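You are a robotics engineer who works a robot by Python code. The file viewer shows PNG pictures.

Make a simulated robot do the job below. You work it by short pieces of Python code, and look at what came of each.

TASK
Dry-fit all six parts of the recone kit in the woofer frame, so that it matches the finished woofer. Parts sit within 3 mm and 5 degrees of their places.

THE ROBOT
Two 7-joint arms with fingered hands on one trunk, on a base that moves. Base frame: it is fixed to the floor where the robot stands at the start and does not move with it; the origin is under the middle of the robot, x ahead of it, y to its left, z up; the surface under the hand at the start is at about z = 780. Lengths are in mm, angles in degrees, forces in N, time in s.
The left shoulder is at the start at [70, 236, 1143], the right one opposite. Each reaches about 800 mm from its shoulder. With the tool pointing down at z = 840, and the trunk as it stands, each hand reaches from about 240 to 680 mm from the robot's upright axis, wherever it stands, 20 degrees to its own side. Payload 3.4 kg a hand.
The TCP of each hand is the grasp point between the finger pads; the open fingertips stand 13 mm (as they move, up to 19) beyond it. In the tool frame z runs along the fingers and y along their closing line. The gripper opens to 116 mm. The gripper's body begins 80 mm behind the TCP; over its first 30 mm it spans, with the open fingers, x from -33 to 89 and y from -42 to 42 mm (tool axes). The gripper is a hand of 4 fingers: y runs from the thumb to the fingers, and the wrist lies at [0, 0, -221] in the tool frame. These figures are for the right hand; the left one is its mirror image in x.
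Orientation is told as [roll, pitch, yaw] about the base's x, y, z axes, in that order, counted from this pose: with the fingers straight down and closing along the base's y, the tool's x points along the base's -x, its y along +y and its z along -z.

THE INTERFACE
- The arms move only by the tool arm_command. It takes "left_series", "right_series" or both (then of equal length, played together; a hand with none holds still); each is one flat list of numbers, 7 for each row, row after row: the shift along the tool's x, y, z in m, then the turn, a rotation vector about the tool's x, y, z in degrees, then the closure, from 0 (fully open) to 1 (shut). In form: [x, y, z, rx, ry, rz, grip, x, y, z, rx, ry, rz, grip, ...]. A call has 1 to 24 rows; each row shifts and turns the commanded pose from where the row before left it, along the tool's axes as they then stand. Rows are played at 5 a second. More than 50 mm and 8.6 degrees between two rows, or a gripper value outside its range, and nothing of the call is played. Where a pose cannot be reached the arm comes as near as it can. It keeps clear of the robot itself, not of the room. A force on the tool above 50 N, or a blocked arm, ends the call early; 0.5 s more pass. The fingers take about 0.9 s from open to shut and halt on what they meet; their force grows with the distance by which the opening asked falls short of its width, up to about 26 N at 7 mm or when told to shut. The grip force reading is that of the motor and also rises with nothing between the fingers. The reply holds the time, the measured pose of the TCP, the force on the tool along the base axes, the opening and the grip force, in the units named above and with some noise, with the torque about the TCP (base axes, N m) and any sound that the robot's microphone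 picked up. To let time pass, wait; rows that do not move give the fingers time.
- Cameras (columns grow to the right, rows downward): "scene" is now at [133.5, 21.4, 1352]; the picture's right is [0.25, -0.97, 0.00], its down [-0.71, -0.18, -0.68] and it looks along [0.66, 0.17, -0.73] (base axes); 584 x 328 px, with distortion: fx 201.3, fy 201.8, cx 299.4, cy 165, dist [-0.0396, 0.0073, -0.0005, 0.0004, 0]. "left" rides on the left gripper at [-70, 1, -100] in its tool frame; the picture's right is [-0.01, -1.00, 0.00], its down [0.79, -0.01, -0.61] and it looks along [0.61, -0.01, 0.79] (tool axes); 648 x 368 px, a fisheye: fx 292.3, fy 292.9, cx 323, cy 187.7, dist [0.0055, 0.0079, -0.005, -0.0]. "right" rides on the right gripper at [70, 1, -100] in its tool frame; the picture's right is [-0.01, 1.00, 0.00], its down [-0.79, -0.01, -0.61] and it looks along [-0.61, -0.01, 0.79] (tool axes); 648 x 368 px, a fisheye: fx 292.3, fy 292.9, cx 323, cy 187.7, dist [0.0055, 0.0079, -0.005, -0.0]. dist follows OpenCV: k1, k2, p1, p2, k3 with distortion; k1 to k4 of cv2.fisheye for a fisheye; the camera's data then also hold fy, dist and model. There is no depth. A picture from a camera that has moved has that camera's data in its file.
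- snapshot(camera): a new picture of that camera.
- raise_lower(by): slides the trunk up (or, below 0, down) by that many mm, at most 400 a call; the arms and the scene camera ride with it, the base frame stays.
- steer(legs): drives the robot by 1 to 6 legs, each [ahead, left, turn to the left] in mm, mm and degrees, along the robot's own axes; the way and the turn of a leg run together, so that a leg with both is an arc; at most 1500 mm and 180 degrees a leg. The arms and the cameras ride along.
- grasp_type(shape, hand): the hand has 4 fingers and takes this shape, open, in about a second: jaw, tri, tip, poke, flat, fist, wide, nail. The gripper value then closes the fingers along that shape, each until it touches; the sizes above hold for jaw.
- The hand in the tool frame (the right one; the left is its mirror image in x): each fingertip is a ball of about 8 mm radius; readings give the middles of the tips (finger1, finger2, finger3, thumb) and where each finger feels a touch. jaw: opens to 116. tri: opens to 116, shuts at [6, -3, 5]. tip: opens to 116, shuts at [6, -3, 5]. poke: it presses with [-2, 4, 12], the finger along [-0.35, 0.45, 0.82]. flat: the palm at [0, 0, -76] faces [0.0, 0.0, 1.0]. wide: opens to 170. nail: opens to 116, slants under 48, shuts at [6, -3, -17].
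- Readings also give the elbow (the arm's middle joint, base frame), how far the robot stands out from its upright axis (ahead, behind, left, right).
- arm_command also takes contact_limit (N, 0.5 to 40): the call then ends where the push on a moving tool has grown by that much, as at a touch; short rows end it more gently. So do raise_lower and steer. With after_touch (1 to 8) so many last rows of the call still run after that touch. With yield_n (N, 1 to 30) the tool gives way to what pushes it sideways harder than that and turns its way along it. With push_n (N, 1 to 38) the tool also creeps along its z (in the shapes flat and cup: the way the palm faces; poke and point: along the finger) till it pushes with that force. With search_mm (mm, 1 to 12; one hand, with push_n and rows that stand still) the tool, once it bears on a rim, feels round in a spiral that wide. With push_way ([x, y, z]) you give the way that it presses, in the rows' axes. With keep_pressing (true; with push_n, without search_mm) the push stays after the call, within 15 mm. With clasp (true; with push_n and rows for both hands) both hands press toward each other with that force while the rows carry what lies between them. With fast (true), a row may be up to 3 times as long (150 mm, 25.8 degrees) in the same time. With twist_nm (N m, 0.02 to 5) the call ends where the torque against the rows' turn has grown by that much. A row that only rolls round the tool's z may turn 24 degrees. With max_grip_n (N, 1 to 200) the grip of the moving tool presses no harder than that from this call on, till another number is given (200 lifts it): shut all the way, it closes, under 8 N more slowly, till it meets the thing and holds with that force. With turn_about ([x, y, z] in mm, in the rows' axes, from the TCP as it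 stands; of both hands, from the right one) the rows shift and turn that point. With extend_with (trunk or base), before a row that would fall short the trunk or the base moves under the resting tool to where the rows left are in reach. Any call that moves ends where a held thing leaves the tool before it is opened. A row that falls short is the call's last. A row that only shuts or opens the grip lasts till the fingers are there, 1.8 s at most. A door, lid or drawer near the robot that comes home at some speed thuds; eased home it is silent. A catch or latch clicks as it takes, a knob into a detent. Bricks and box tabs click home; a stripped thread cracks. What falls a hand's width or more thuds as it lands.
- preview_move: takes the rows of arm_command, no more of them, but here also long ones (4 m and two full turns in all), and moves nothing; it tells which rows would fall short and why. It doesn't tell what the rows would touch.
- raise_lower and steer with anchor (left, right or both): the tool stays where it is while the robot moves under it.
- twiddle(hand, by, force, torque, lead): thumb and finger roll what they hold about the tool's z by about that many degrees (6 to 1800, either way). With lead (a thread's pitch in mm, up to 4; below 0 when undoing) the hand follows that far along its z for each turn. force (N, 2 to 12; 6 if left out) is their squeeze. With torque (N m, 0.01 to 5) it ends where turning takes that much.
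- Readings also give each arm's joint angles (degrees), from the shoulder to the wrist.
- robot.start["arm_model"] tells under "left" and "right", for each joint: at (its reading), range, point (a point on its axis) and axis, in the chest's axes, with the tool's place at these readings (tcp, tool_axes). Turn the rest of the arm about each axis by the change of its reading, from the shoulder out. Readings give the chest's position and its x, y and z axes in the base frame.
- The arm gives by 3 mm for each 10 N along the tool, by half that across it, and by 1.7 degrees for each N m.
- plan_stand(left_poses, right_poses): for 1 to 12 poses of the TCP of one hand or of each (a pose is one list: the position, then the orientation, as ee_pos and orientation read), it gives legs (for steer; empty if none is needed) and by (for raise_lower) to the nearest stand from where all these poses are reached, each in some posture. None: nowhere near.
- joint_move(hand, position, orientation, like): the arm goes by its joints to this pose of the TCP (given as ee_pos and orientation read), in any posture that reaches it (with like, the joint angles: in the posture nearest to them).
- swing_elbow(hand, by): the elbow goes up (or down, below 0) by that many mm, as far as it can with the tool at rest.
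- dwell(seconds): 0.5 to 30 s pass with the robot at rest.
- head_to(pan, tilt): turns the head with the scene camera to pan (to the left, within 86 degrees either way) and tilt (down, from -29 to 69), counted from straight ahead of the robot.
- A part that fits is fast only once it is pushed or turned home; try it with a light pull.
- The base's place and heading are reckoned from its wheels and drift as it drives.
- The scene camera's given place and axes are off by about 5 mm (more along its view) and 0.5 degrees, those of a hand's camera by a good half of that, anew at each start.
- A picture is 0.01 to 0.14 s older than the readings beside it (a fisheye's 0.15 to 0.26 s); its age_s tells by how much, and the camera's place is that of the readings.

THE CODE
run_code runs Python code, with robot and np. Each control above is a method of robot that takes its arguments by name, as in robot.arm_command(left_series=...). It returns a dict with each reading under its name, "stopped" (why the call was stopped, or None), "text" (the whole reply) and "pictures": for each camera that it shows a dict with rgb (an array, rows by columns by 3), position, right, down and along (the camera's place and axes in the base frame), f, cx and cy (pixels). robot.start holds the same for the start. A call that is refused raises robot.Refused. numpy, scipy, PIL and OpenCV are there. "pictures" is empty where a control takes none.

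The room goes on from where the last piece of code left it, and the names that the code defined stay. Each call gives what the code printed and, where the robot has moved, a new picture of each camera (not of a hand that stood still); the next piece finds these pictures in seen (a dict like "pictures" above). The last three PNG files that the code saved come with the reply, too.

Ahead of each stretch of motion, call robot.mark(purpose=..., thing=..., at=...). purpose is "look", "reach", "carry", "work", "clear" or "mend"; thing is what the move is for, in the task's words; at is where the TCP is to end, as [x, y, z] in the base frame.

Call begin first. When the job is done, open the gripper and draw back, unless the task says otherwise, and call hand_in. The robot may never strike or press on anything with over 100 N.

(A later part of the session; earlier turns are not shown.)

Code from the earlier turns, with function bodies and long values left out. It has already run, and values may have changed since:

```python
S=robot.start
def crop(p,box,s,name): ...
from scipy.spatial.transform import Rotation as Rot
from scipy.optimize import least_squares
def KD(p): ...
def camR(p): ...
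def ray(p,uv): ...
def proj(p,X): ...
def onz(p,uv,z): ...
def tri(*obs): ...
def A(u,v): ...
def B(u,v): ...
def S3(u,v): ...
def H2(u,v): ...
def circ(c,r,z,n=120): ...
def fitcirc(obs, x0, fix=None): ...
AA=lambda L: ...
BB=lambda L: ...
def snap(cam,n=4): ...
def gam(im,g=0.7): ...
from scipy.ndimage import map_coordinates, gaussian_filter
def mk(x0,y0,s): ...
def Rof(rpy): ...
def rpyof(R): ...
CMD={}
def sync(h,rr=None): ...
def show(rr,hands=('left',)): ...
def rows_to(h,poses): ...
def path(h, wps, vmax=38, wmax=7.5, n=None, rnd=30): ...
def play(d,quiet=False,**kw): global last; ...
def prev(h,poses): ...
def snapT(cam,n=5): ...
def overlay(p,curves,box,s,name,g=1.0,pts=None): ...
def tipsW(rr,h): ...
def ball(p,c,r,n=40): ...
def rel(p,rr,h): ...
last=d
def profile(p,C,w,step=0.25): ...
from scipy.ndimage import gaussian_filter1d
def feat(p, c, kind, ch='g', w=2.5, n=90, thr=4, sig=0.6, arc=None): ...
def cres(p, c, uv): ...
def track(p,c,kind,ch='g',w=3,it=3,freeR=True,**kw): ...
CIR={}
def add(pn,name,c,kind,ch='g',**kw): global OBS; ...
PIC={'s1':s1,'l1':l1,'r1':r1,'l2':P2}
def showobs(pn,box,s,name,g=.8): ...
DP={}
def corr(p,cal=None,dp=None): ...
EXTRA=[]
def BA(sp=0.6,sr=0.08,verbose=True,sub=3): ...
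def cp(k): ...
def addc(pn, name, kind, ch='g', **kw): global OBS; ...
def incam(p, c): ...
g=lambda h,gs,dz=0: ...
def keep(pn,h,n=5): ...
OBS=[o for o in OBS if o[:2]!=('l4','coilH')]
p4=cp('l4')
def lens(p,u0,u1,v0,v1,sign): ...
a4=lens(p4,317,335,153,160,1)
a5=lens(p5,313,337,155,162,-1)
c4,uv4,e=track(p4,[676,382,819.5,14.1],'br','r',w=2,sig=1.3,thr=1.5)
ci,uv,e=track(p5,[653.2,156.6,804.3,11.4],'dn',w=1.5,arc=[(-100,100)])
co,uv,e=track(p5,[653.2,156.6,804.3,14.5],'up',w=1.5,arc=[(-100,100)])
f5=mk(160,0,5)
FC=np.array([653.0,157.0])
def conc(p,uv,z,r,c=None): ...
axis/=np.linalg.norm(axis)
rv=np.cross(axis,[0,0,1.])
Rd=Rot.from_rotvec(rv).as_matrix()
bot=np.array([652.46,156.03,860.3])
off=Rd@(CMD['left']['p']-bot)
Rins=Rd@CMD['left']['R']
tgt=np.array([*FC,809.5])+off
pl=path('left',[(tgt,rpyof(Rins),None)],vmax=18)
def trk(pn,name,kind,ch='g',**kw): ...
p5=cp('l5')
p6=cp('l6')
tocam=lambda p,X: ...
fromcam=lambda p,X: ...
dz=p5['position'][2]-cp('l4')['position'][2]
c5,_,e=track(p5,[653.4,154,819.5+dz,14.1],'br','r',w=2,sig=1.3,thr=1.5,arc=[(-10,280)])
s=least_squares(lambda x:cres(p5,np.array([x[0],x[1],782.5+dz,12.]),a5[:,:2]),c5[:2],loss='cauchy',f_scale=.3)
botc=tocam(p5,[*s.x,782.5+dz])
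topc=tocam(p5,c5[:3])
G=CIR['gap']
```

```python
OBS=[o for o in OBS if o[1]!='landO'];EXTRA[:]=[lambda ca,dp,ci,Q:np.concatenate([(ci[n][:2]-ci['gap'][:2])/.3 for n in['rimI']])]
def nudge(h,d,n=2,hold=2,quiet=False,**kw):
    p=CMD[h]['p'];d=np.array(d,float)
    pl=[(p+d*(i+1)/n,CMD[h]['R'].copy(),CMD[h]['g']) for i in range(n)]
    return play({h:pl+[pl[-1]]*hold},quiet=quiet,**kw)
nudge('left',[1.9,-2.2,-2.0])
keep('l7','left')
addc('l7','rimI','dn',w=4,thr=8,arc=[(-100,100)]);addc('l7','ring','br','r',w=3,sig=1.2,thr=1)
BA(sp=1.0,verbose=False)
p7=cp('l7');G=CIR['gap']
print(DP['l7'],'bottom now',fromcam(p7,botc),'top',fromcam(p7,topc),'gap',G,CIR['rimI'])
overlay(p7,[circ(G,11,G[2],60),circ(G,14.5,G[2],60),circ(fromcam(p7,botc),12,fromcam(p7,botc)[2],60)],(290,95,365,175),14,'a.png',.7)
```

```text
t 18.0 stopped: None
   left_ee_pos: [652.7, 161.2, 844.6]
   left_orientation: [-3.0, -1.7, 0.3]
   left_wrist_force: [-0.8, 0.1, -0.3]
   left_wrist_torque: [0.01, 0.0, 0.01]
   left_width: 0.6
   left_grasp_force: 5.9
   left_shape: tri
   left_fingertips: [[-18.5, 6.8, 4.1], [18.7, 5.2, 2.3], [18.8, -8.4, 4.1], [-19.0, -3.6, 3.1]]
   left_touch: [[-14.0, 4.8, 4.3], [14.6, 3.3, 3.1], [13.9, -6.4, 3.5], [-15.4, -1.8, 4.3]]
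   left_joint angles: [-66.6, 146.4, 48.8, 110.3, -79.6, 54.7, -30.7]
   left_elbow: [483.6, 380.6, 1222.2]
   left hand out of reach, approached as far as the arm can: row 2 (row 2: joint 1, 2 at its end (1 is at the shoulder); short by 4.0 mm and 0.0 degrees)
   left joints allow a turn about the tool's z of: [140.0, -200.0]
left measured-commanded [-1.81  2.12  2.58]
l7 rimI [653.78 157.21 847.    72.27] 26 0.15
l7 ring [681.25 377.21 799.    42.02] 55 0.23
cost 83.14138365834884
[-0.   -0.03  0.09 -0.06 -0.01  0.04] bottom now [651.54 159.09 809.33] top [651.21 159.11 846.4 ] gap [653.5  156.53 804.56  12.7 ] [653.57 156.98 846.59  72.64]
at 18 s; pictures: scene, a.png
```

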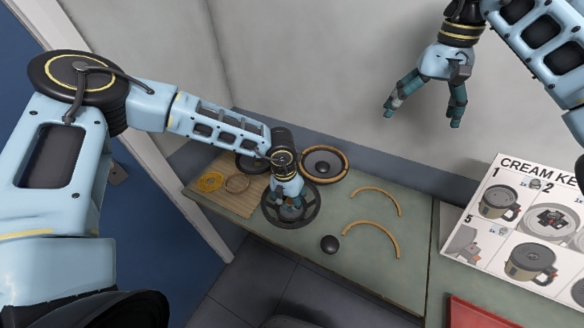

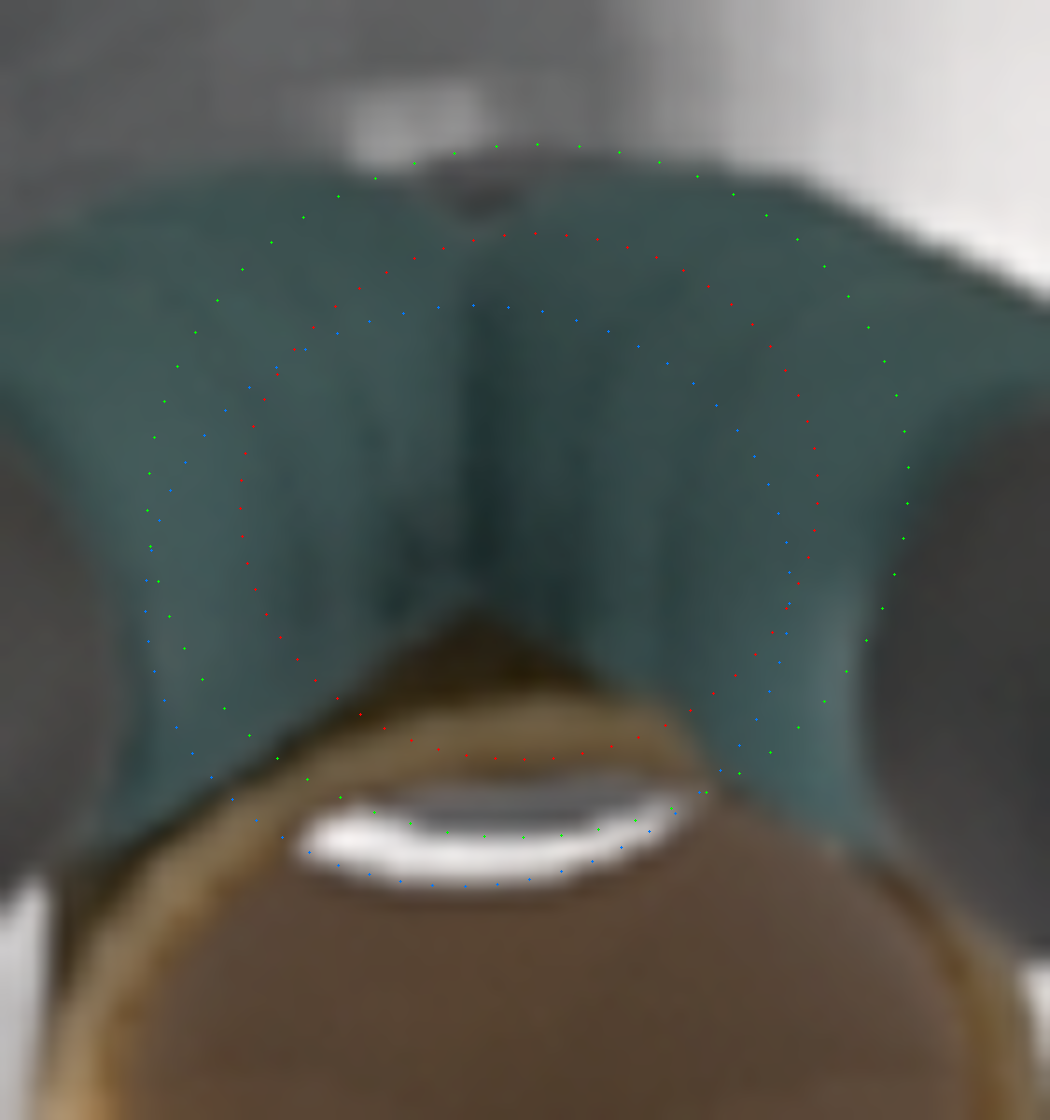

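```python
AM=S['arm_model']
def FK(h,q):
    m=AM[h];T=np.eye(4)
    for i in range(7):
        a=np.array(m['axis'][i],float);a/=np.linalg.norm(a);pt=np.array(m['point'][i],float)
        R=Rot.from_rotvec(a*np.radians(q[i]-m['at'][i])).as_matrix();M=np.eye(4);M[:3,:3]=R;M[:3,3]=pt-R@pt
        T=T@M
        if i==3:el=(T@np.r_[pt,1])[:3]
    return (T@np.r_[m['tcp'],1])[:3],T[:3,:3]@np.array(m['tool_axes']).T,el
CP=np.array(last['chest position']);CA=np.array(last['chest axes']).T
print(CP,CA,last['trunk travel left (down, up)'])
for h in['left','right']:
    p,R,el=FK(h,last[h+'_joint angles']);print(h,CP+CA@p,last[h+'_ee_pos'],rpyof(CA@R),CP+CA@el)
def IKbest(h,pos,rpy,dzT,q0,dxy=(0,0)):
    m=AM[h];lo,hi=np.array(m['range']).T;C=CP+[*dxy,dzT];tp=CA.T@(np.array(pos)-C);tR=CA.T@Rof(rpy)
    def f(q):
        p,R,el=FK(h,q);mar=np.minimum(q-lo,hi-q)
        return np.r_[(p-tp),Rot.from_matrix(tR.T@R).as_rotvec(degrees=True)*3,np.maximum(0,20-mar)**2*.002,(q-q0)*.001]
    s=least_squares(f,np.array(q0,float));q=s.x;mar=np.minimum(q-lo,hi-q)
    return q,mar.min(),np.linalg.norm(s.fun[:6]),C+CA@FK(h,q)[2]
ql=np.array(last['left_joint angles']);qr=np.array(last['right_joint angles'])
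LP=[('ins',[654,159,828],[-3,-1.7,0]),('up',[654,159,910],[0,0,0]),('spider',[652,474,790],[0,0,0]),('spPl',[653,157,820],[0,0,0]),('cone',[793,361,815],[0,0,0]),('coneUp',[793,361,910],[0,0,0])]
RP=[('cap',[600,20,790],[0,0,0]),('capPl',[653,157,835],[0,0,0]),('g1',[700,-90,790],[0,0,90]),('g2',[835,-85,790],[0,0,90]),('g2pl',[733,152,860],[0,0,90]),('g1pl',[573,162,860],[0,0,-90])]
for dzT in[0,-60,-100,-140]:
    print('--',dzT)
    for h,L,q0 in[('left',LP,ql),('right',RP,qr)]:
        for n,p,o in L:
            q,m,e,el=IKbest(h,p,o,dzT,q0);print(n,q.round(0),'margin',round(m,1),'err',round(e,1),el.round(0))
```

```text
[ 241.5  -24.7 1144.2] [[ 0.99 -0.13  0.  ]
 [ 0.13  0.99  0.  ]
 [-0.   -0.    1.  ]] [-650.0, 290.0]
left [650.33 160.67 845.75] [652.7, 161.2, 844.6] [-2.86 -2.    0.39] [ 483.34  380.   1222.27]
right [ 801.67  -85.63 1123.74] [804.0, -83.9, 1121.4] [-0.03 -0.17  7.6 ] [ 603.74 -278.07 1214.95]
-- 0
ins [-67. 150.  46. 108. -78.  51. -32.] margin -2.5 err 0.0 [ 492.  369. 1221.]
up [-62. 146.  55. 109. -72.  67. -34.] margin 1.0 err 0.0 [ 475.  379. 1243.]
spider [-60. 135.  10.  82. -46.  43. -96.] margin 6.3 err 0.0 [ 434.  429. 1220.]
spPl [-70. 152.  47. 106. -79.  54. -31.] margin -5.2 err 0.1 [ 502.  358. 1214.]
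cone [-79. 157.  33.  50. -43.  60. -89.] margin -13.4 err 0.2 [ 518.  345. 1168.]
coneUp [-70. 151.  42.  56. -52.  72. -85.] margin -4.0 err 0.1 [ 498.  365. 1210.]
cap [  35.   12.  -60.  105. -142.  110.  166.] margin 5.0 err 0.0 [ 510. -259.  929.]
capPl [  57.  -15.  -64.   63. -135.  102.  163.] margin 8.0 err 0.0 [ 547. -126. 1014.]
g1 [  74.   38.  -94.  100. -105.   79.   72.] margin 36.2 err 0.0 [ 581. -363. 1078.]
g2 [  74.   18.  -88.   55. -101.   79.   45.] margin 35.7 err 0.0 [ 604. -274. 1073.]
g2pl [ 82. -19. -90.  36. -97.  85.  63.] margin 4.4 err 0.0 [ 569. -104. 1109.]
g1pl [  16.  -41.  -36.   81. -203.  118.  226.] margin -53.7 err 1.3 [387. -49. 963.]
-- -60
ins [-62. 145.  51. 111. -74.  59. -34.] margin 1.8 err 0.0 [ 473.  383. 1181.]
up [-58. 143.  62. 108. -68.  76. -35.] margin 3.6 err 0.0 [ 462.  386. 1196.]
spider [-50. 129.  14.  86. -57.  54. -91.] margin 16.5 err 0.0 [ 398.  445. 1177.]
spPl [-64. 148.  53. 109. -75.  62. -32.] margin -0.9 err 0.0 [ 484.  373. 1175.]
cone [-73. 153.  38.  55. -49.  67. -86.] margin -6.7 err 0.1 [ 505.  359. 1138.]
coneUp [-66. 149.  49.  55. -57.  80. -84.] margin -2.2 err 0.1 [ 490.  369. 1166.]
cap [  44.   12.  -60.  109. -131.  115.  173.] margin -0.6 err 0.0 [ 542. -257.  899.]
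capPl [  65.  -15.  -64.   66. -127.  107.  167.] margin 5.1 err 0.0 [ 564. -126.  985.]
g1 [  78.   39.  -89.  104. -101.   86.   73.] margin 28.8 err 0.0 [ 583. -370. 1037.]
g2 [ 79.  21. -85.  60. -99.  86.  47.] margin 29.1 err 0.0 [ 608. -287. 1038.]
g2pl [ 90. -17. -90.  39. -90.  90.  64.] margin 5.7 err 0.0 [ 575. -109. 1082.]
g1pl [  22.  -45.  -35.   82. -203.  126.  226.] margin -53.7 err 1.3 [400. -35. 925.]
-- -100
ins [-59. 143.  56. 111. -71.  65. -35.] margin 4.1 err 0.0 [ 462.  390. 1150.]
up [-57. 143.  67. 106. -65.  82. -36.] margin 4.5 err 0.0 [ 456.  388. 1163.]
spider [-48. 119.  26.  88. -68.  67. -87.] margin 18.0 err 0.0 [ 368.  464. 1122.]
spPl [-61. 146.  57. 109. -72.  68. -33.] margin 1.4 err 0.0 [ 473.  380. 1146.]
cone [-69. 151.  43.  56. -53.  72. -85.] margin -3.8 err 0.1 [ 498.  365. 1112.]
coneUp [-65. 149.  54.  52. -60.  87. -84.] margin -2.2 err 0.1 [ 488.  367. 1134.]
cap [  51.   12.  -60.  110. -123.  118.  177.] margin -5.2 err 0.1 [ 563. -254.  884.]
capPl [  72.  -14.  -65.   66. -120.  108.  169.] margin 2.7 err 0.0 [ 574. -126.  975.]
g1 [ 81.  40. -85. 105. -97.  91.  73.] margin 23.8 err 0.0 [ 584. -372. 1009.]
g2 [ 83.  22. -84.  62. -98.  90.  48.] margin 24.8 err 0.0 [ 610. -291. 1014.]
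g2pl [ 95. -18. -90.  38. -86.  93.  64.] margin 5.2 err 0.0 [ 573. -107. 1065.]
g1pl [  28.  -48.  -33.   81. -203.  131.  226.] margin -53.9 err 1.3 [410. -25. 903.]
-- -140
ins [-57. 141.  60. 110. -68.  72. -36.] margin 5.9 err 0.0 [ 453.  395. 1118.]
up [-56. 142.  72. 103. -63.  88. -37.] margin 4.6 err 0.0 [ 452.  388. 1128.]
spider [-47. 115.  35.  88. -72.  76. -85.] margin 18.5 err 0.0 [ 354.  471. 1075.]
spPl [-59. 144.  61. 109. -69.  74. -34.] margin 3.1 err 0.0 [ 464.  385. 1114.]
cone [-67. 150.  47.  55. -56.  78. -84.] margin -2.5 err 0.1 [ 492.  368. 1083.]
coneUp [-64. 150.  60.  47. -63.  94. -85.] margin -3.2 err 0.1 [ 490.  361. 1100.]
cap [  59.   12.  -61.  111. -114.  119.  182.] margin -9.8 err 0.1 [ 582. -252.  876.]
capPl [  80.  -13.  -67.   65. -110.  108.  171.] margin 0.6 err 0.0 [ 583. -127.  971.]
g1 [ 84.  40. -81. 106. -94.  96.  73.] margin 19.3 err 0.0 [ 586. -371.  983.]
g2 [ 86.  22. -82.  63. -96.  95.  48.] margin 20.5 err 0.0 [ 611. -291.  991.]
g2pl [100. -19. -90.  34. -82.  96.  62.] margin 3.6 err 0.0 [ 566. -101. 1047.]
g1pl [  35.  -51.  -30.   80. -203.  135.  226.] margin -54.2 err 1.3 [421. -16. 886.]
at 18 s; pictures: none, as the robot has not moved
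```

```python
def fastFK(h):
    m=AM[h];ax=np.array(m['axis'],float);ax/=np.linalg.norm(ax,axis=1)[:,None];pt=np.array(m['point'],float);at=np.array(m['at']);tcp=np.array(m['tcp']);TA=np.array(m['tool_axes']).T
    Ks=[np.array([[0,-a[2],a[1]],[a[2],0,-a[0]],[-a[1],a[0],0]]) for a in ax];K2=[k@k for k in Ks];I=np.eye(3)
    def fk(q):
        R=I;t=np.zeros(3);th=np.radians(q-at)
        for i in range(7):
            Ri=I+np.sin(th[i])*Ks[i]+(1-np.cos(th[i]))*K2[i];t=t+R@(pt[i]-Ri@pt[i]);R=R@Ri
            if i==3:el=R@pt[i]+t
        return R@tcp+t,R@TA,el
    return fk
FKs={h:fastFK(h) for h in AM}
def IK2(h,pos,rpy,st,q0):
    lo,hi=np.array(AM[h]['range']).T;C=np.array([st[0],st[1],st[3]]);A_=Rot.from_euler('z',st[2],degrees=True).as_matrix()
    tp=A_.T@(np.array(pos)-C);tR=A_.T@Rof(rpy);fk=FKs[h]
    def f(q):
        p,R,el=fk(q);mar=np.minimum(q-lo,hi-q);E=tR.T@R
        return np.r_[p-tp,(E-np.eye(3)).ravel()*100,np.maximum(0,20-mar)**2*.002,(q-q0)*.001]
    s=least_squares(f,np.array(q0,float),method='lm');q=s.x;mar=np.minimum(q-lo,hi-q)
    return q,mar.min()-np.linalg.norm(s.fun[:12]),C+A_@fk(q)[2]
for st in[(241,-25,7.6,1044),(280,-25,7.6,1064),(260,-25,0,1084),(260,-25,0,1044),(280,-40,0,1084),(280,-40,0,1144),(280,-60,0,1104),(300,-60,0,1144),(260,-25,-8,1084),(260,-25,-8,1144),(280,-50,-8,1144),(290,-70,-8,1144),(290,-70,-8,1104)]:
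    o=[IK2('left',p,r_,st,ql) for n,p,r_ in LP]
    print(st,[round(x[1],1) for x in o],'elbow max y',max(x[2][1] for x in o).round(0),'at',o[2][2].round(0))
print('normal posture, present stand')
qn=np.array([100,30,-110,100,60,60,0.])
for n,p,r_ in LP+RP:
    for q0 in[np.array([110,35,-130,105,-78,55,-30.]),np.array([80,30,80,100,100,80,0.])]:
        q,m,el=IK2('left',p,r_,(241,-25,7.6,1144),q0);print(n,q.round(0),round(m,1),el.round(0))
```

```text
(241, -25, 7.6, 1044) [np.float64(4.2), np.float64(4.6), np.float64(18.0), np.float64(1.4), np.float64(-3.8), np.float64(-2.1)] elbow max y 464.0 at [ 368.  464. 1122.]
(280, -25, 7.6, 1064) [np.float64(7.0), np.float64(8.6), np.float64(17.8), np.float64(4.0), np.float64(2.5), np.float64(6.5)] elbow max y 477.0 at [349. 477. 982.]
(260, -25, 0, 1084) [np.float64(13.4), np.float64(16.4), np.float64(18.4), np.float64(10.2), np.float64(7.1), np.float64(14.2)] elbow max y 484.0 at [ 355.  484. 1079.]
(260, -25, 0, 1044) [np.float64(16.6), np.float64(17.6), np.float64(18.5), np.float64(13.4), np.float64(10.9), np.float64(15.1)] elbow max y 484.0 at [ 348.  484. 1036.]
(280, -40, 0, 1084) [np.float64(15.6), np.float64(17.7), np.float64(18.2), np.float64(14.3), np.float64(11.2), np.float64(18.0)] elbow max y 469.0 at [ 351.  469. 1058.]
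(280, -40, 0, 1144) [np.float64(10.6), np.float64(17.0), np.float64(18.2), np.float64(7.5), np.float64(3.3), np.float64(14.7)] elbow max y 469.0 at [ 372.  469. 1133.]
(280, -60, 0, 1104) [np.float64(16.1), np.float64(16.8), np.float64(18.2), np.float64(15.2), np.float64(8.8), np.float64(17.6)] elbow max y 449.0 at [ 356.  449. 1082.]
(300, -60, 0, 1144) [np.float64(13.9), np.float64(11.9), np.float64(18.0), np.float64(11.5), np.float64(7.0), np.float64(17.8)] elbow max y 448.0 at [ 364.  448. 1109.]
(260, -25, -8, 1084) [np.float64(12.9), np.float64(15.0), np.float64(17.9), np.float64(14.7), np.float64(17.6), np.float64(18.9)] elbow max y 464.0 at [ 347.  464. 1015.]
(260, -25, -8, 1144) [np.float64(15.9), np.float64(14.3), np.float64(17.8), np.float64(13.1), np.float64(10.3), np.float64(18.3)] elbow max y 465.0 at [ 354.  465. 1077.]
(280, -50, -8, 1144) [np.float64(11.3), np.float64(9.2), np.float64(17.6), np.float64(13.2), np.float64(14.9), np.float64(16.4)] elbow max y 434.0 at [ 354.  434. 1061.]
(290, -70, -8, 1144) [np.float64(9.2), np.float64(6.8), np.float64(17.6), np.float64(10.9), np.float64(16.5), np.float64(18.7)] elbow max y 412.0 at [ 357.  412. 1056.]
(290, -70, -8, 1104) [np.float64(6.7), np.float64(7.1), np.float64(17.7), np.float64(8.2), np.float64(18.3), np.float64(19.0)] elbow max y 413.0 at [ 354.  412. 1017.]
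normal posture, present stand
ins [ 108.   34. -128.  108.  -83.   56.  -31.] 19.0 [ 488.  382. 1200.]
ins [130. -52. 160. 109.  80.  51. 222.] -52.9 [ 454.   30. 1238.]
up [ 119.   34. -125.  109.  -72.   66.  -34.] 21.8 [ 475.  378. 1245.]
up [ 35. -60.  25. 109. 110. 110. 231.] -60.9 [ 411.    2. 1038.]
spider [ 100.   65. -128.   82.  -81.   62.  -85.] 18.8 [ 381.  471. 1151.]
spider [ 87. -15. 111.  82.  90.  69. 195.] -23.5 [ 550.  209. 1122.]
spPl [ 106.   31. -128.  106.  -83.   58.  -30.] 19.0 [ 499.  369. 1198.]
spPl [ 31. -64.  38. 106. 113.  93. 231.] -61.5 [ 397.   -6. 1039.]
cone [  92.   31. -122.   50.  -67.   68.  -84.] 24.5 [ 506.  367. 1139.]
cone [ 82. -19.  98.  52.  90.  77. 228.] -59.1 [ 546.  190. 1104.]
coneUp [ 104.   34. -122.   56.  -66.   77.  -82.] 24.7 [ 494.  379. 1188.]
coneUp [ 89. -22.  92.  57.  90.  88. 227.] -56.8 [ 548.  177. 1141.]
cap [ 102.    7. -126.  104.  -84.   54.   -7.] 21.0 [ 544.  262. 1188.]
cap [-23. -71. -11. 105. 111.  83. 251.] -82.8 [ 305.  -42. 1058.]
capPl [ 109.   31. -128.  106.  -81.   59.  -30.] 19.1 [ 495.  370. 1207.]
capPl [ 30. -63.  34. 107. 113.  96. 232.] -61.7 [ 397.   -5. 1037.]
g1 [  71.  -13.  -91.   54. -107.   82.   61.] 9.6 [ 531.  159. 1061.]
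g1 [  37.  -30.  -33.   56.    0.  256. -144.] -150.3 [453.  90. 977.]
g2 [  77.  -29. -116.   11.  -75.   62.   34.] -45.4 [ 511.   90. 1081.]
g2 [  58.  -32.  -18.   27.    0.  280. -152.] -209.9 [ 502.   95. 1047.]
g2pl [ 109.   21. -128.   85.  -67.   62.   45.] 18.8 [ 519.  325. 1213.]
g2pl [ 35. -24.   1.  85. 157. 119.  -6.] -4.5 [456. 132. 955.]
g1pl [ 115.   42. -128.  127.  -87.   63. -109.] 16.7 [ 458.  408. 1220.]
g1pl [154. -42. 184. 127.  67.  39. 137.] -38.3 [ 412.   47. 1312.]
at 18 s; pictures: none, as the robot has not moved
```

```python
robot.mark(purpose="carry",thing="voice coil",at=[653,161,845])
last=robot.steer(legs=[[32,-23,-12.6]],anchor='left');print(last['text'])
sync('left');sync('right')
keep('l8','left');crop(gam(PIC['l8']['rgb'],.6),(160,0,490,250),4,'a.png')
```

```text
time: 20.6
left_ee_pos: [652.4, 161.6, 843.8]
left_orientation: [-3.2, -1.8, 0.1]
left_wrist_force: [-0.5, 1.1, 0.1]
left_wrist_torque: [-0.03, 0.0, -0.01]
left_width: 0.6
left_grasp_force: 6.3
left_shape: tri
left_fingertips: [[-18.5, 6.8, 4.1], [18.7, 5.2, 2.3], [18.8, -8.4, 4.1], [-19.0, -3.6, 3.1]]
left_touch: [[-14.7, 5.5, 3.8], [13.9, 3.8, 2.7], [14.3, -5.9, 3.5], [-15.9, -1.5, 3.8]]
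left_joint angles: [-51.1, 119.2, 30.7, 130.9, -92.2, 56.6, -23.8]
left_elbow: [507.8, 400.3, 1216.2]
right_ee_pos: [808.5, -227.7, 1122.9]
right_orientation: [-0.2, 0.0, -4.9]
right_wrist_force: [-1.0, 0.1, -0.7]
right_wrist_torque: [0.02, -0.06, -0.01]
right_width: 116.0
right_grasp_force: 0.0
right_shape: jaw
right_fingertips: [[19.5, 66.6, 5.2], [-19.3, 65.5, 4.1], [-19.5, -66.5, 5.6], [19.1, -65.6, 4.4]]
right_joint angles: [103.5, 18.8, -72.4, 59.3, -90.0, 115.2, 132.5]
right_elbow: [567.8, -370.5, 1213.5]
trunk travel left (down, up): [-651.0, 289.0]
robot x, y, heading: [269.0, -46.4, -5.0]
stands out: [604.0, 263.0, 545.0, 371.0]
chest position: [272.2, -46.9, 1143.5]
chest axes: [[0.9963, -0.0861, -0.0028], [0.0861, 0.9963, -0.001], [0.0029, 0.0007, 1.0]]
head pan, tilt: [14.3, 47.0]
at 21 s; pictures: scene, right, a.png
```

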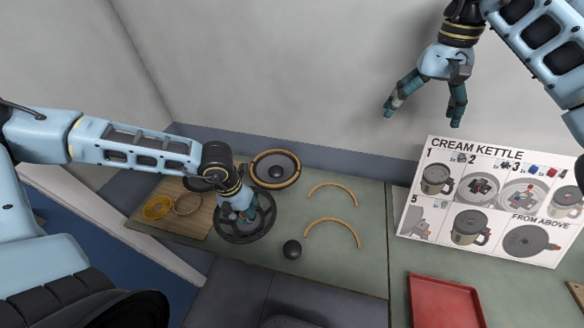

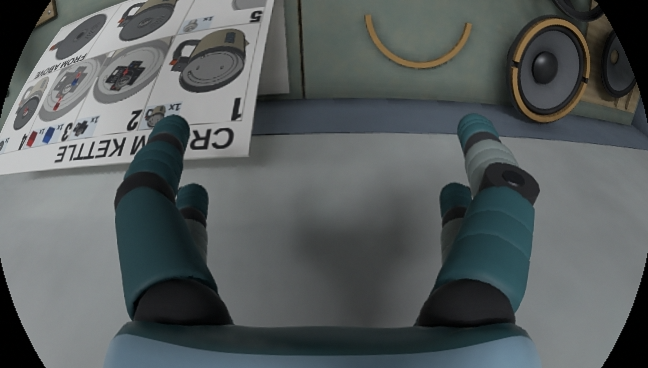

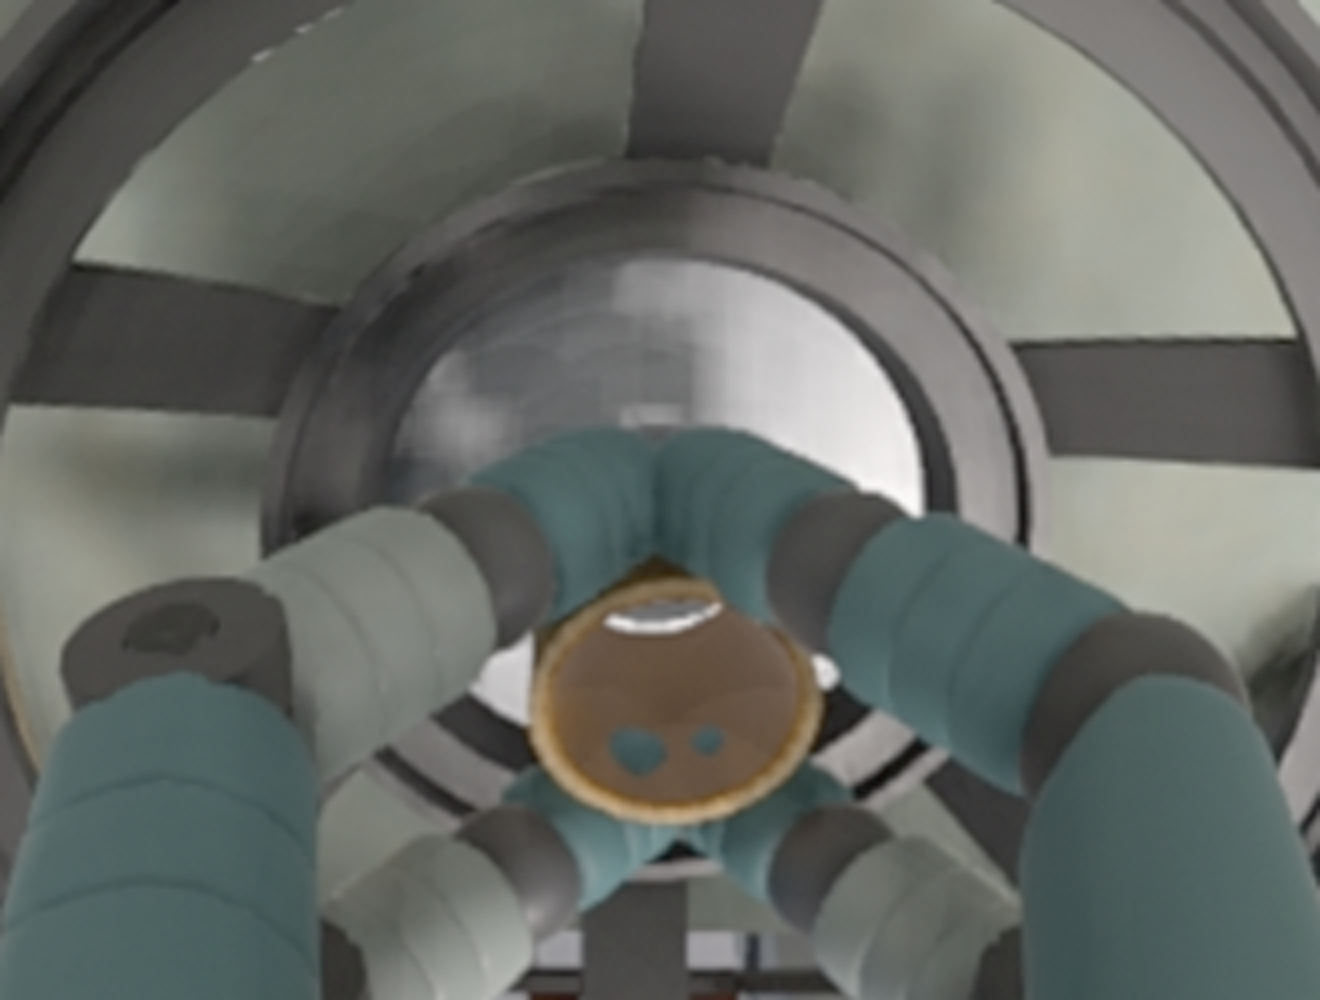

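```python
REF={}
def mkref(name,pn,c,kind,ch='g',**kw):
    c2,uv,e=track(cp(pn),c,kind,ch,**kw);print('ref',name,c2,len(uv),round(e,2))
    X=onz(cp(pn),uv,c2[2]);ang=np.degrees(np.arctan2(X[:,1]-c2[1],X[:,0]-c2[0]))
    REF[name]=(c2,kind,ch,kw)
mkref('rimI','l7',CIR['rimI'],'dn',w=4,thr=8,arc=[(-100,100)])
mkref('plate','l7',[653.5,156.7,810.5,35.5],'dn',w=4,thr=8,arc=[(-75,40)])
mkref('lipL','l7',[653.5,156.7,818,47],'dk',w=4,thr=1.5,arc=[(-75,60)])
mkref('rimO','l7',[653.5,156.7,854,87],'up',w=5,thr=8,arc=[(-95,-30),(30,115)])
def locate(pn,names,sp=4,sr=.1,w0=6,verbose=True,refs=None):
    refs=refs or REF;dp=DP.get(pn,np.zeros(6)).copy()
    for it in range(3):
        p=corr(PIC[pn],None,dp);ob=[]
        for n in names:
            c,kind,ch,kw=refs[n];kw=dict(kw);kw['w']=w0 if it==0 else 2
            uv=feat(p,c,kind,ch,**kw)
            if len(uv)>3:ob.append((n,c,uv))
        f=lambda x:np.r_[np.concatenate([cres(corr(PIC[pn],None,x),c,uv)/.3*np.sqrt(min(1,10/len(uv))) for n,c,uv in ob]),x/np.array([sp]*3+[sr]*3)]
        dp=least_squares(f,dp,loss='cauchy',f_scale=1.).x
    DP[pn]=dp;p=cp(pn)
    if verbose:print(pn,'dp',dp,[(n,len(uv),round(float(np.median(np.abs(cres(p,c,uv)))),2)) for n,c,uv in ob])
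    return p
p8=locate('l8',['rimI','plate','lipL','rimO'])
print('bottom now',fromcam(p8,botc),'top',fromcam(p8,topc),'gap',G)
overlay(p8,[circ(G,11,G[2],60),circ(G,14.5,G[2],60),circ(fromcam(p8,botc),12,fromcam(p8,botc)[2],60)],(290,95,365,175),12,'a.png',.7)
```

```text
ref rimI [653.58 157.01 846.59  72.63] 26 0.17
ref plate [656.05 157.27 810.5   34.54] 21 0.11
ref lipL [655.32 156.43 818.    44.98] 24 0.24
ref rimO [652.84 158.36 854.    87.3 ] 26 0.27
l8 dp [ 0.64 -0.73  1.15  0.01 -0.02  0.01] [('rimI', 27, 0.17), ('plate', 21, 0.12), ('lipL', 29, 0.14), ('rimO', 32, 0.16)]
bottom now [651.73 157.56 808.97] top [651.38 157.71 846.04] gap [653.5  156.53 804.56  12.7 ]
at 21 s; pictures: a.png
```

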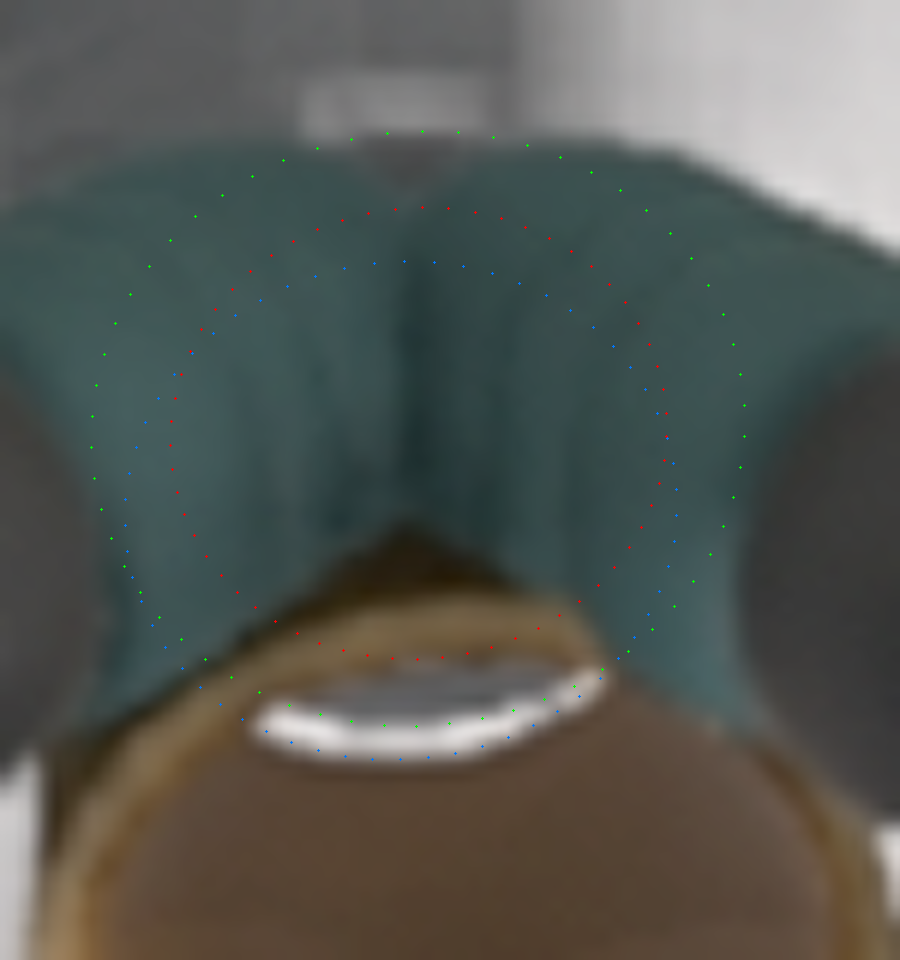

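```python
robot.mark(purpose="carry",thing="voice coil",at=[654,161,829])
nudge('left',[1.5,-0.8,-2.2])
keep('l9','left');DP['l9']=DP['l8'].copy()
p9=locate('l9',['rimI','plate','lipL','rimO'])
print('bottom now',fromcam(p9,botc),'top',fromcam(p9,topc),'gap',G)
overlay(p9,[circ(G,11,G[2],60),circ(G,14.5,G[2],60),circ(fromcam(p9,botc),12,fromcam(p9,botc)[2],60)],(290,95,365,175),12,'a.png',.7)
```

```text
t 21.4 stopped: None
   left_ee_pos: [652.8, 160.7, 842.2]
   left_orientation: [-3.2, -1.8, 0.2]
   left_wrist_force: [0.1, -0.4, 0.1]
   left_mean force: [-0.2, -0.04, -0.85]
   left_wrist_torque: [0.02, -0.01, 0.01]
   left_width: 0.6
   left_grasp_force: 5.9
   left_shape: tri
   left_fingertips: [[-18.5, 6.8, 4.1], [18.7, 5.2, 2.3], [18.8, -8.4, 4.1], [-19.0, -3.6, 3.1]]
   left_touch: [[-15.1, 5.3, 4.3], [14.0, 3.2, 2.7], [14.7, -6.0, 3.9], [-15.9, -2.7, 3.9]]
   left_joint angles: [-51.6, 119.7, 30.8, 130.5, -92.2, 56.2, -23.7]
   left_elbow: [509.6, 401.7, 1216.5]
   left joints allow a turn about the tool's z of: [140.0, -190.0]
left measured-commanded [-1.1 -0.1  0.6]
l9 dp [-0.88  0.46 -0.13  0.17  0.   -0.  ] [('rimI', 28, 0.16), ('plate', 21, 0.07), ('lipL', 28, 0.18), ('rimO', 30, 0.21)]
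bottom now [652.58 158.48 806.88] top [652.3  158.5  843.95] gap [653.5  156.53 804.56  12.7 ]
at 21 s; pictures: scene, a.png
```

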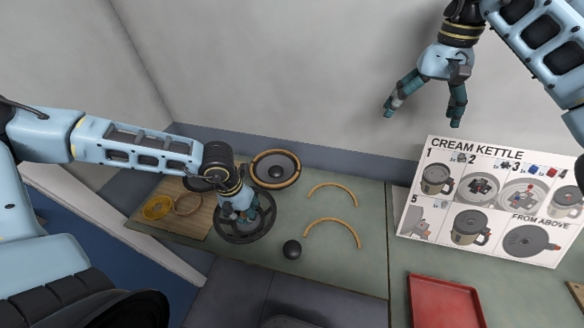

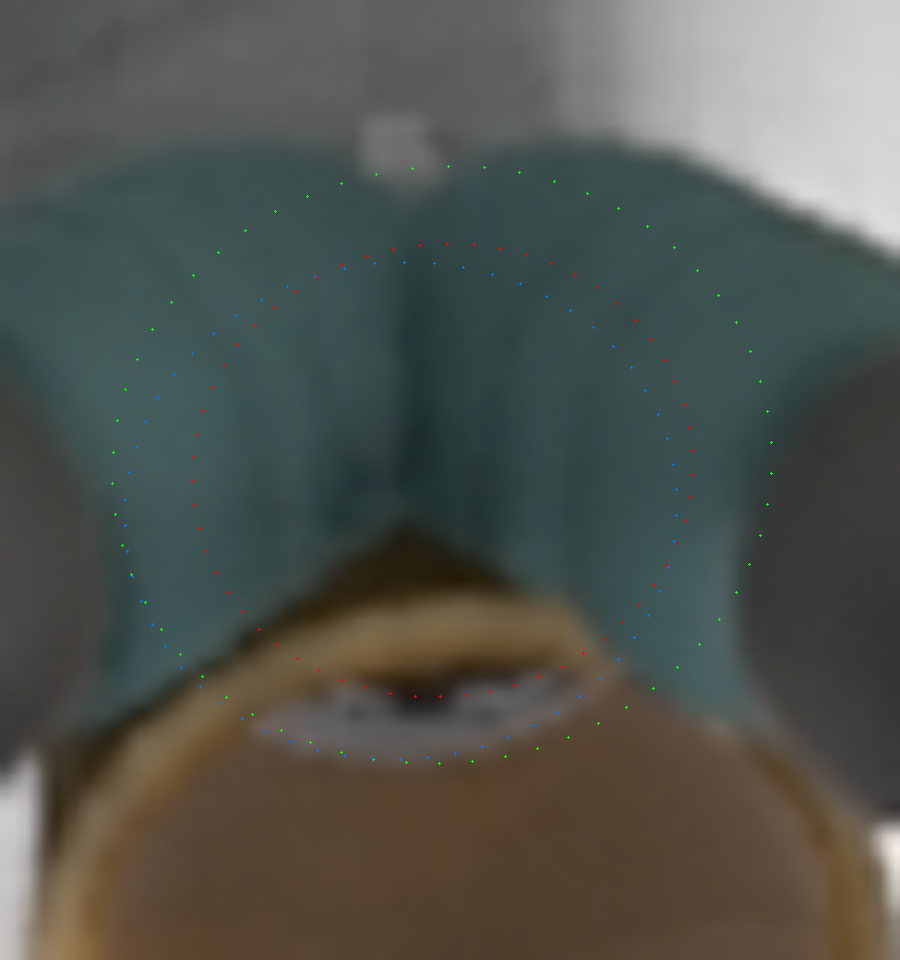

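```python
last=robot.dwell(seconds=0.5);print(last['left_ee_pos'],last['left_orientation'],last['left_wrist_force'])
keep('l10','left');DP['l10']=DP['l9'].copy()
p10=locate('l10',['rimI','plate','lipL','rimO'])
print('bottom now',fromcam(p10,botc),'top',fromcam(p10,topc),'gap',G)
for k in['l6','l7','l8','l9','l10']:print(k,PIC[k]['position'],cp(k)['position'],PIC[k]['ee'][0],PIC[k]['age_s'])
overlay(p10,[circ(*[REF[n][0][i] for i in([0,1],3,2)],180) for n in REF],(100,0,550,310),3,'a.png',.7)
```

```text
[653.0, 161.1, 841.7] [-3.1, -1.8, 0.1] [0.7, -0.6, 0.0]
l10 dp [-0.76  0.43 -0.34  0.12  0.    0.  ] [('rimI', 28, 0.09), ('plate', 21, 0.08), ('lipL', 29, 0.15), ('rimO', 32, 0.19)]
bottom now [652.79 158.65 806.18] top [652.51 158.7  843.25] gap [653.5  156.53 804.56  12.7 ]
l6 [718.  167.5 946.7] [717.7 167.6 947. ] [652.7 161.3 845.1] 0.24
l7 [718.  167.3 946.2] [717.65 167.48 946.79] [652.7 161.2 844.6] 0.238
l8 [717.5 166.6 944.8] [717.79 166.08 946.44] [652.4 161.6 843.8] 0.253
l9 [720.1 165.9 943.9] [718.88 166.57 944.27] [652.8 160.7 842.2] 0.244
l10 [720.2 166.2 943.4] [719.09 166.84 943.56] [653.  161.1 841.7] 0.252
at 22 s; pictures: scene, a.png
```

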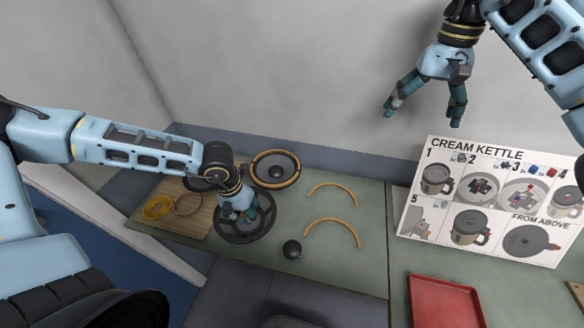

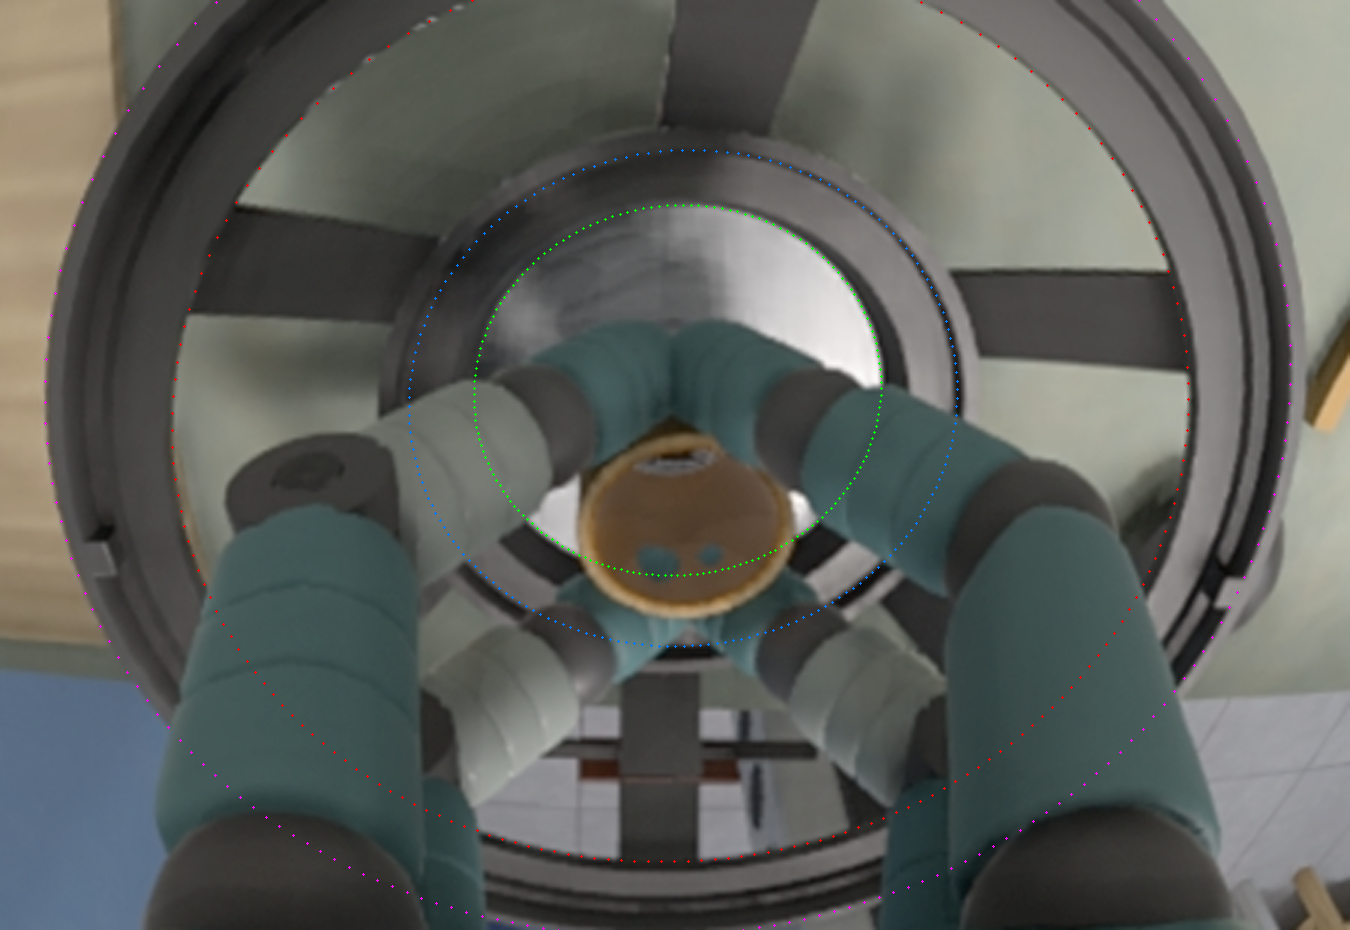

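```python
nudge('left',[0.6,-1.8,0],n=1,hold=4)
keep('l11','left');DP['l11']=DP['l10'].copy()
p11=locate('l11',['rimI','plate','lipL','rimO'])
print('bottom now',fromcam(p11,botc),'top',fromcam(p11,topc),'gap',G)
```

```text
t 23.0 stopped: None
   left_ee_pos: [653.1, 159.3, 841.0]
   left_orientation: [-3.1, -1.8, 0.1]
   left_wrist_force: [-0.4, 0.0, -0.9]
   left_mean force: [0.14, 0.1, -0.21]
   left_wrist_torque: [-0.02, -0.01, 0.01]
   left_width: 0.6
   left_grasp_force: 5.6
   left_shape: tri
   left_fingertips: [[-18.5, 6.8, 4.1], [18.7, 5.2, 2.3], [18.8, -8.4, 4.1], [-19.0, -3.6, 3.1]]
   left_touch: [[-14.7, 4.7, 4.4], [13.8, 2.9, 3.1], [13.1, -6.0, 3.9], [-15.6, -1.7, 4.3]]
   left_joint angles: [-51.9, 120.3, 31.1, 130.3, -92.0, 56.0, -23.4]
   left_elbow: [511.0, 397.9, 1216.5]
   left joints allow a turn about the tool's z of: [140.0, -190.0]
left measured-commanded [-1.4  0.3 -0.6]
l11 dp [ 0.16  0.96 -0.11  0.17  0.02  0.01] [('rimI', 28, 0.17), ('plate', 21, 0.15), ('lipL', 28, 0.25), ('rimO', 31, 0.13)]
bottom now [653.35 156.39 806.63] top [653.03 156.43 843.7 ] gap [653.5  156.53 804.56  12.7 ]
at 23 s; pictures: scene
```

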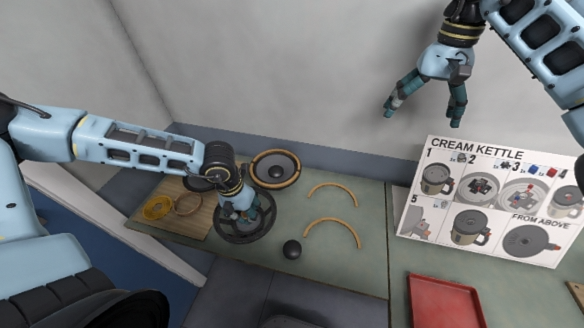

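```python
robot.mark(purpose="carry",thing="voice coil",at=[654,159,826])
z0=last['left_ee_pos'][2]
nudge('left',[0,0.1,-20],n=10,hold=0,contact_limit=3)
print('sank',z0-last['left_ee_pos'][2])
keep('l12','left');crop(gam(PIC['l12']['rgb'],.6),(160,0,490,250),4,'a.png')
```

```text
t 25.7 stopped: stopped in row 10 (left hand): the force on the tool changed by as much as was asked; the commanded pose now lies on the row's line, as far along as the tool got
   left_ee_pos: [654.2, 159.2, 826.3]
   left_orientation: [-3.1, -1.8, 0.1]
   left_wrist_force: [-0.7, -0.5, 0.4]
   left_wrist_torque: [0.03, 0.07, 0.01]
   left_width: 0.6
   left_grasp_force: 5.9
   left_shape: tri
   left_fingertips: [[-18.5, 6.8, 4.1], [18.7, 5.2, 2.3], [18.8, -8.4, 4.1], [-19.0, -3.6, 3.1]]
   left_touch: [[-14.4, 4.2, 3.6], [14.5, 3.2, 4.8], [14.7, -5.0, 4.3], [-16.5, -3.3, 4.8]]
   left_joint angles: [-52.7, 123.5, 27.9, 129.2, -93.3, 51.5, -22.0]
   left_elbow: [522.6, 389.0, 1225.6]
   left joints allow a turn about the tool's z of: [150.0, -190.0]
   stopped in row 10 (left hand): the force on the tool changed by as much as was asked; the commanded pose now lies on the row's line, as far along as the tool got
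left measured-commanded [-0.3  0.1  4.7]
sank 14.700000000000045
at 26 s; pictures: scene, left, a.png
```

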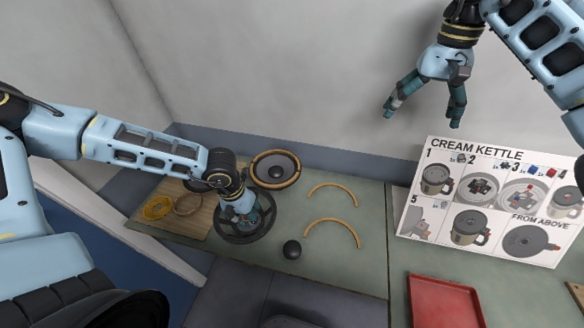

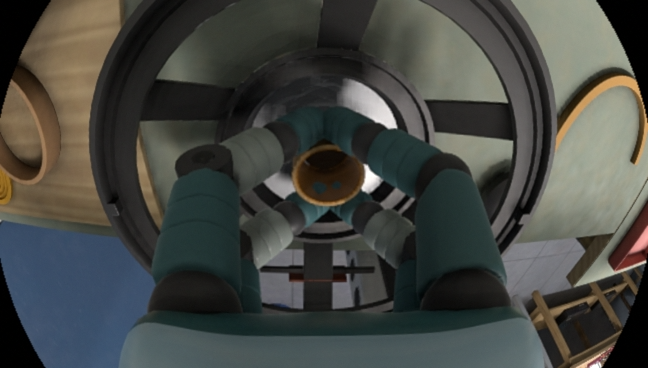

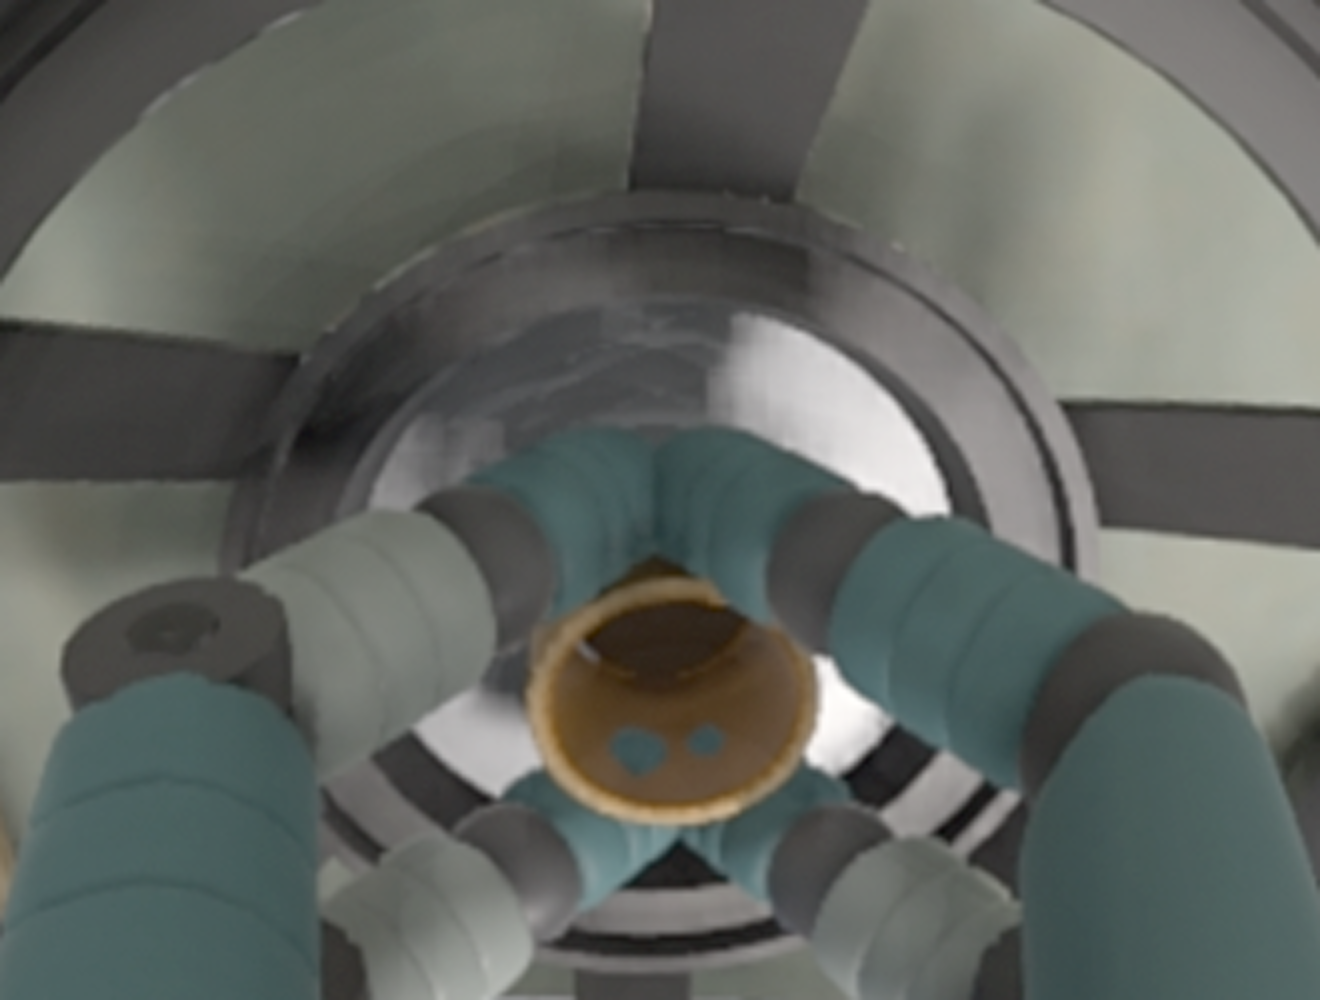

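```python
sync('left');z0=last['left_ee_pos'][2]
robot.mark(purpose="work",thing="voice coil",at=[654,159,825])
play({'left':g('left',[1,1,1,1,1])},push_n=4)
print('sank',z0-last['left_ee_pos'][2])
keep('l13','left');DP['l13']=DP['l11'].copy()
p13=locate('l13',['rimI','plate','lipL','rimO'])
c,uv,e=track(p13,[*fromcam(p13,topc),14.1],'br','r',w=2,sig=1.3,thr=1.5,arc=[(-10,280)]);print(c,e,fromcam(p13,botc))
```

```text
t 26.8 stopped: None
   left_ee_pos: [653.1, 157.2, 825.7]
   left_orientation: [-3.1, -1.8, 0.1]
   left_wrist_force: [-0.6, 1.9, 4.4]
   left_mean force: [-0.4, 1.55, 3.06]
   left_wrist_torque: [0.03, 0.06, 0.0]
   left_width: 0.6
   left_grasp_force: 5.9
   left_shape: tri
   left_fingertips: [[-18.5, 6.8, 4.1], [18.7, 5.2, 2.3], [19.6, -6.7, 4.0], [-19.0, -3.6, 3.1]]
   left_touch: [[-14.5, 5.5, 4.8], [14.0, 3.0, 5.8], [14.2, -4.8, 3.7], [-16.2, -2.3, 3.4]]
   left_joint angles: [-53.0, 123.8, 28.1, 129.1, -93.3, 51.3, -21.8]
   left_elbow: [525.0, 386.9, 1221.6]
   left joints allow a turn about the tool's z of: [150.0, -190.0]
left measured-commanded [-1.1 -2.  -0.6]
sank 0.599999999999909
l13 dp [-0.47 -0.79 -0.28  0.02  0.33  0.  ] [('rimI', 30, 0.2), ('plate', 15, 0.15), ('lipL', 28, 0.19), ('rimO', 34, 0.44)]
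[652.53 156.18 827.77  14.27] 0.25042439742582945 [652.45 156.43 790.7 ]
at 27 s; pictures: scene
```

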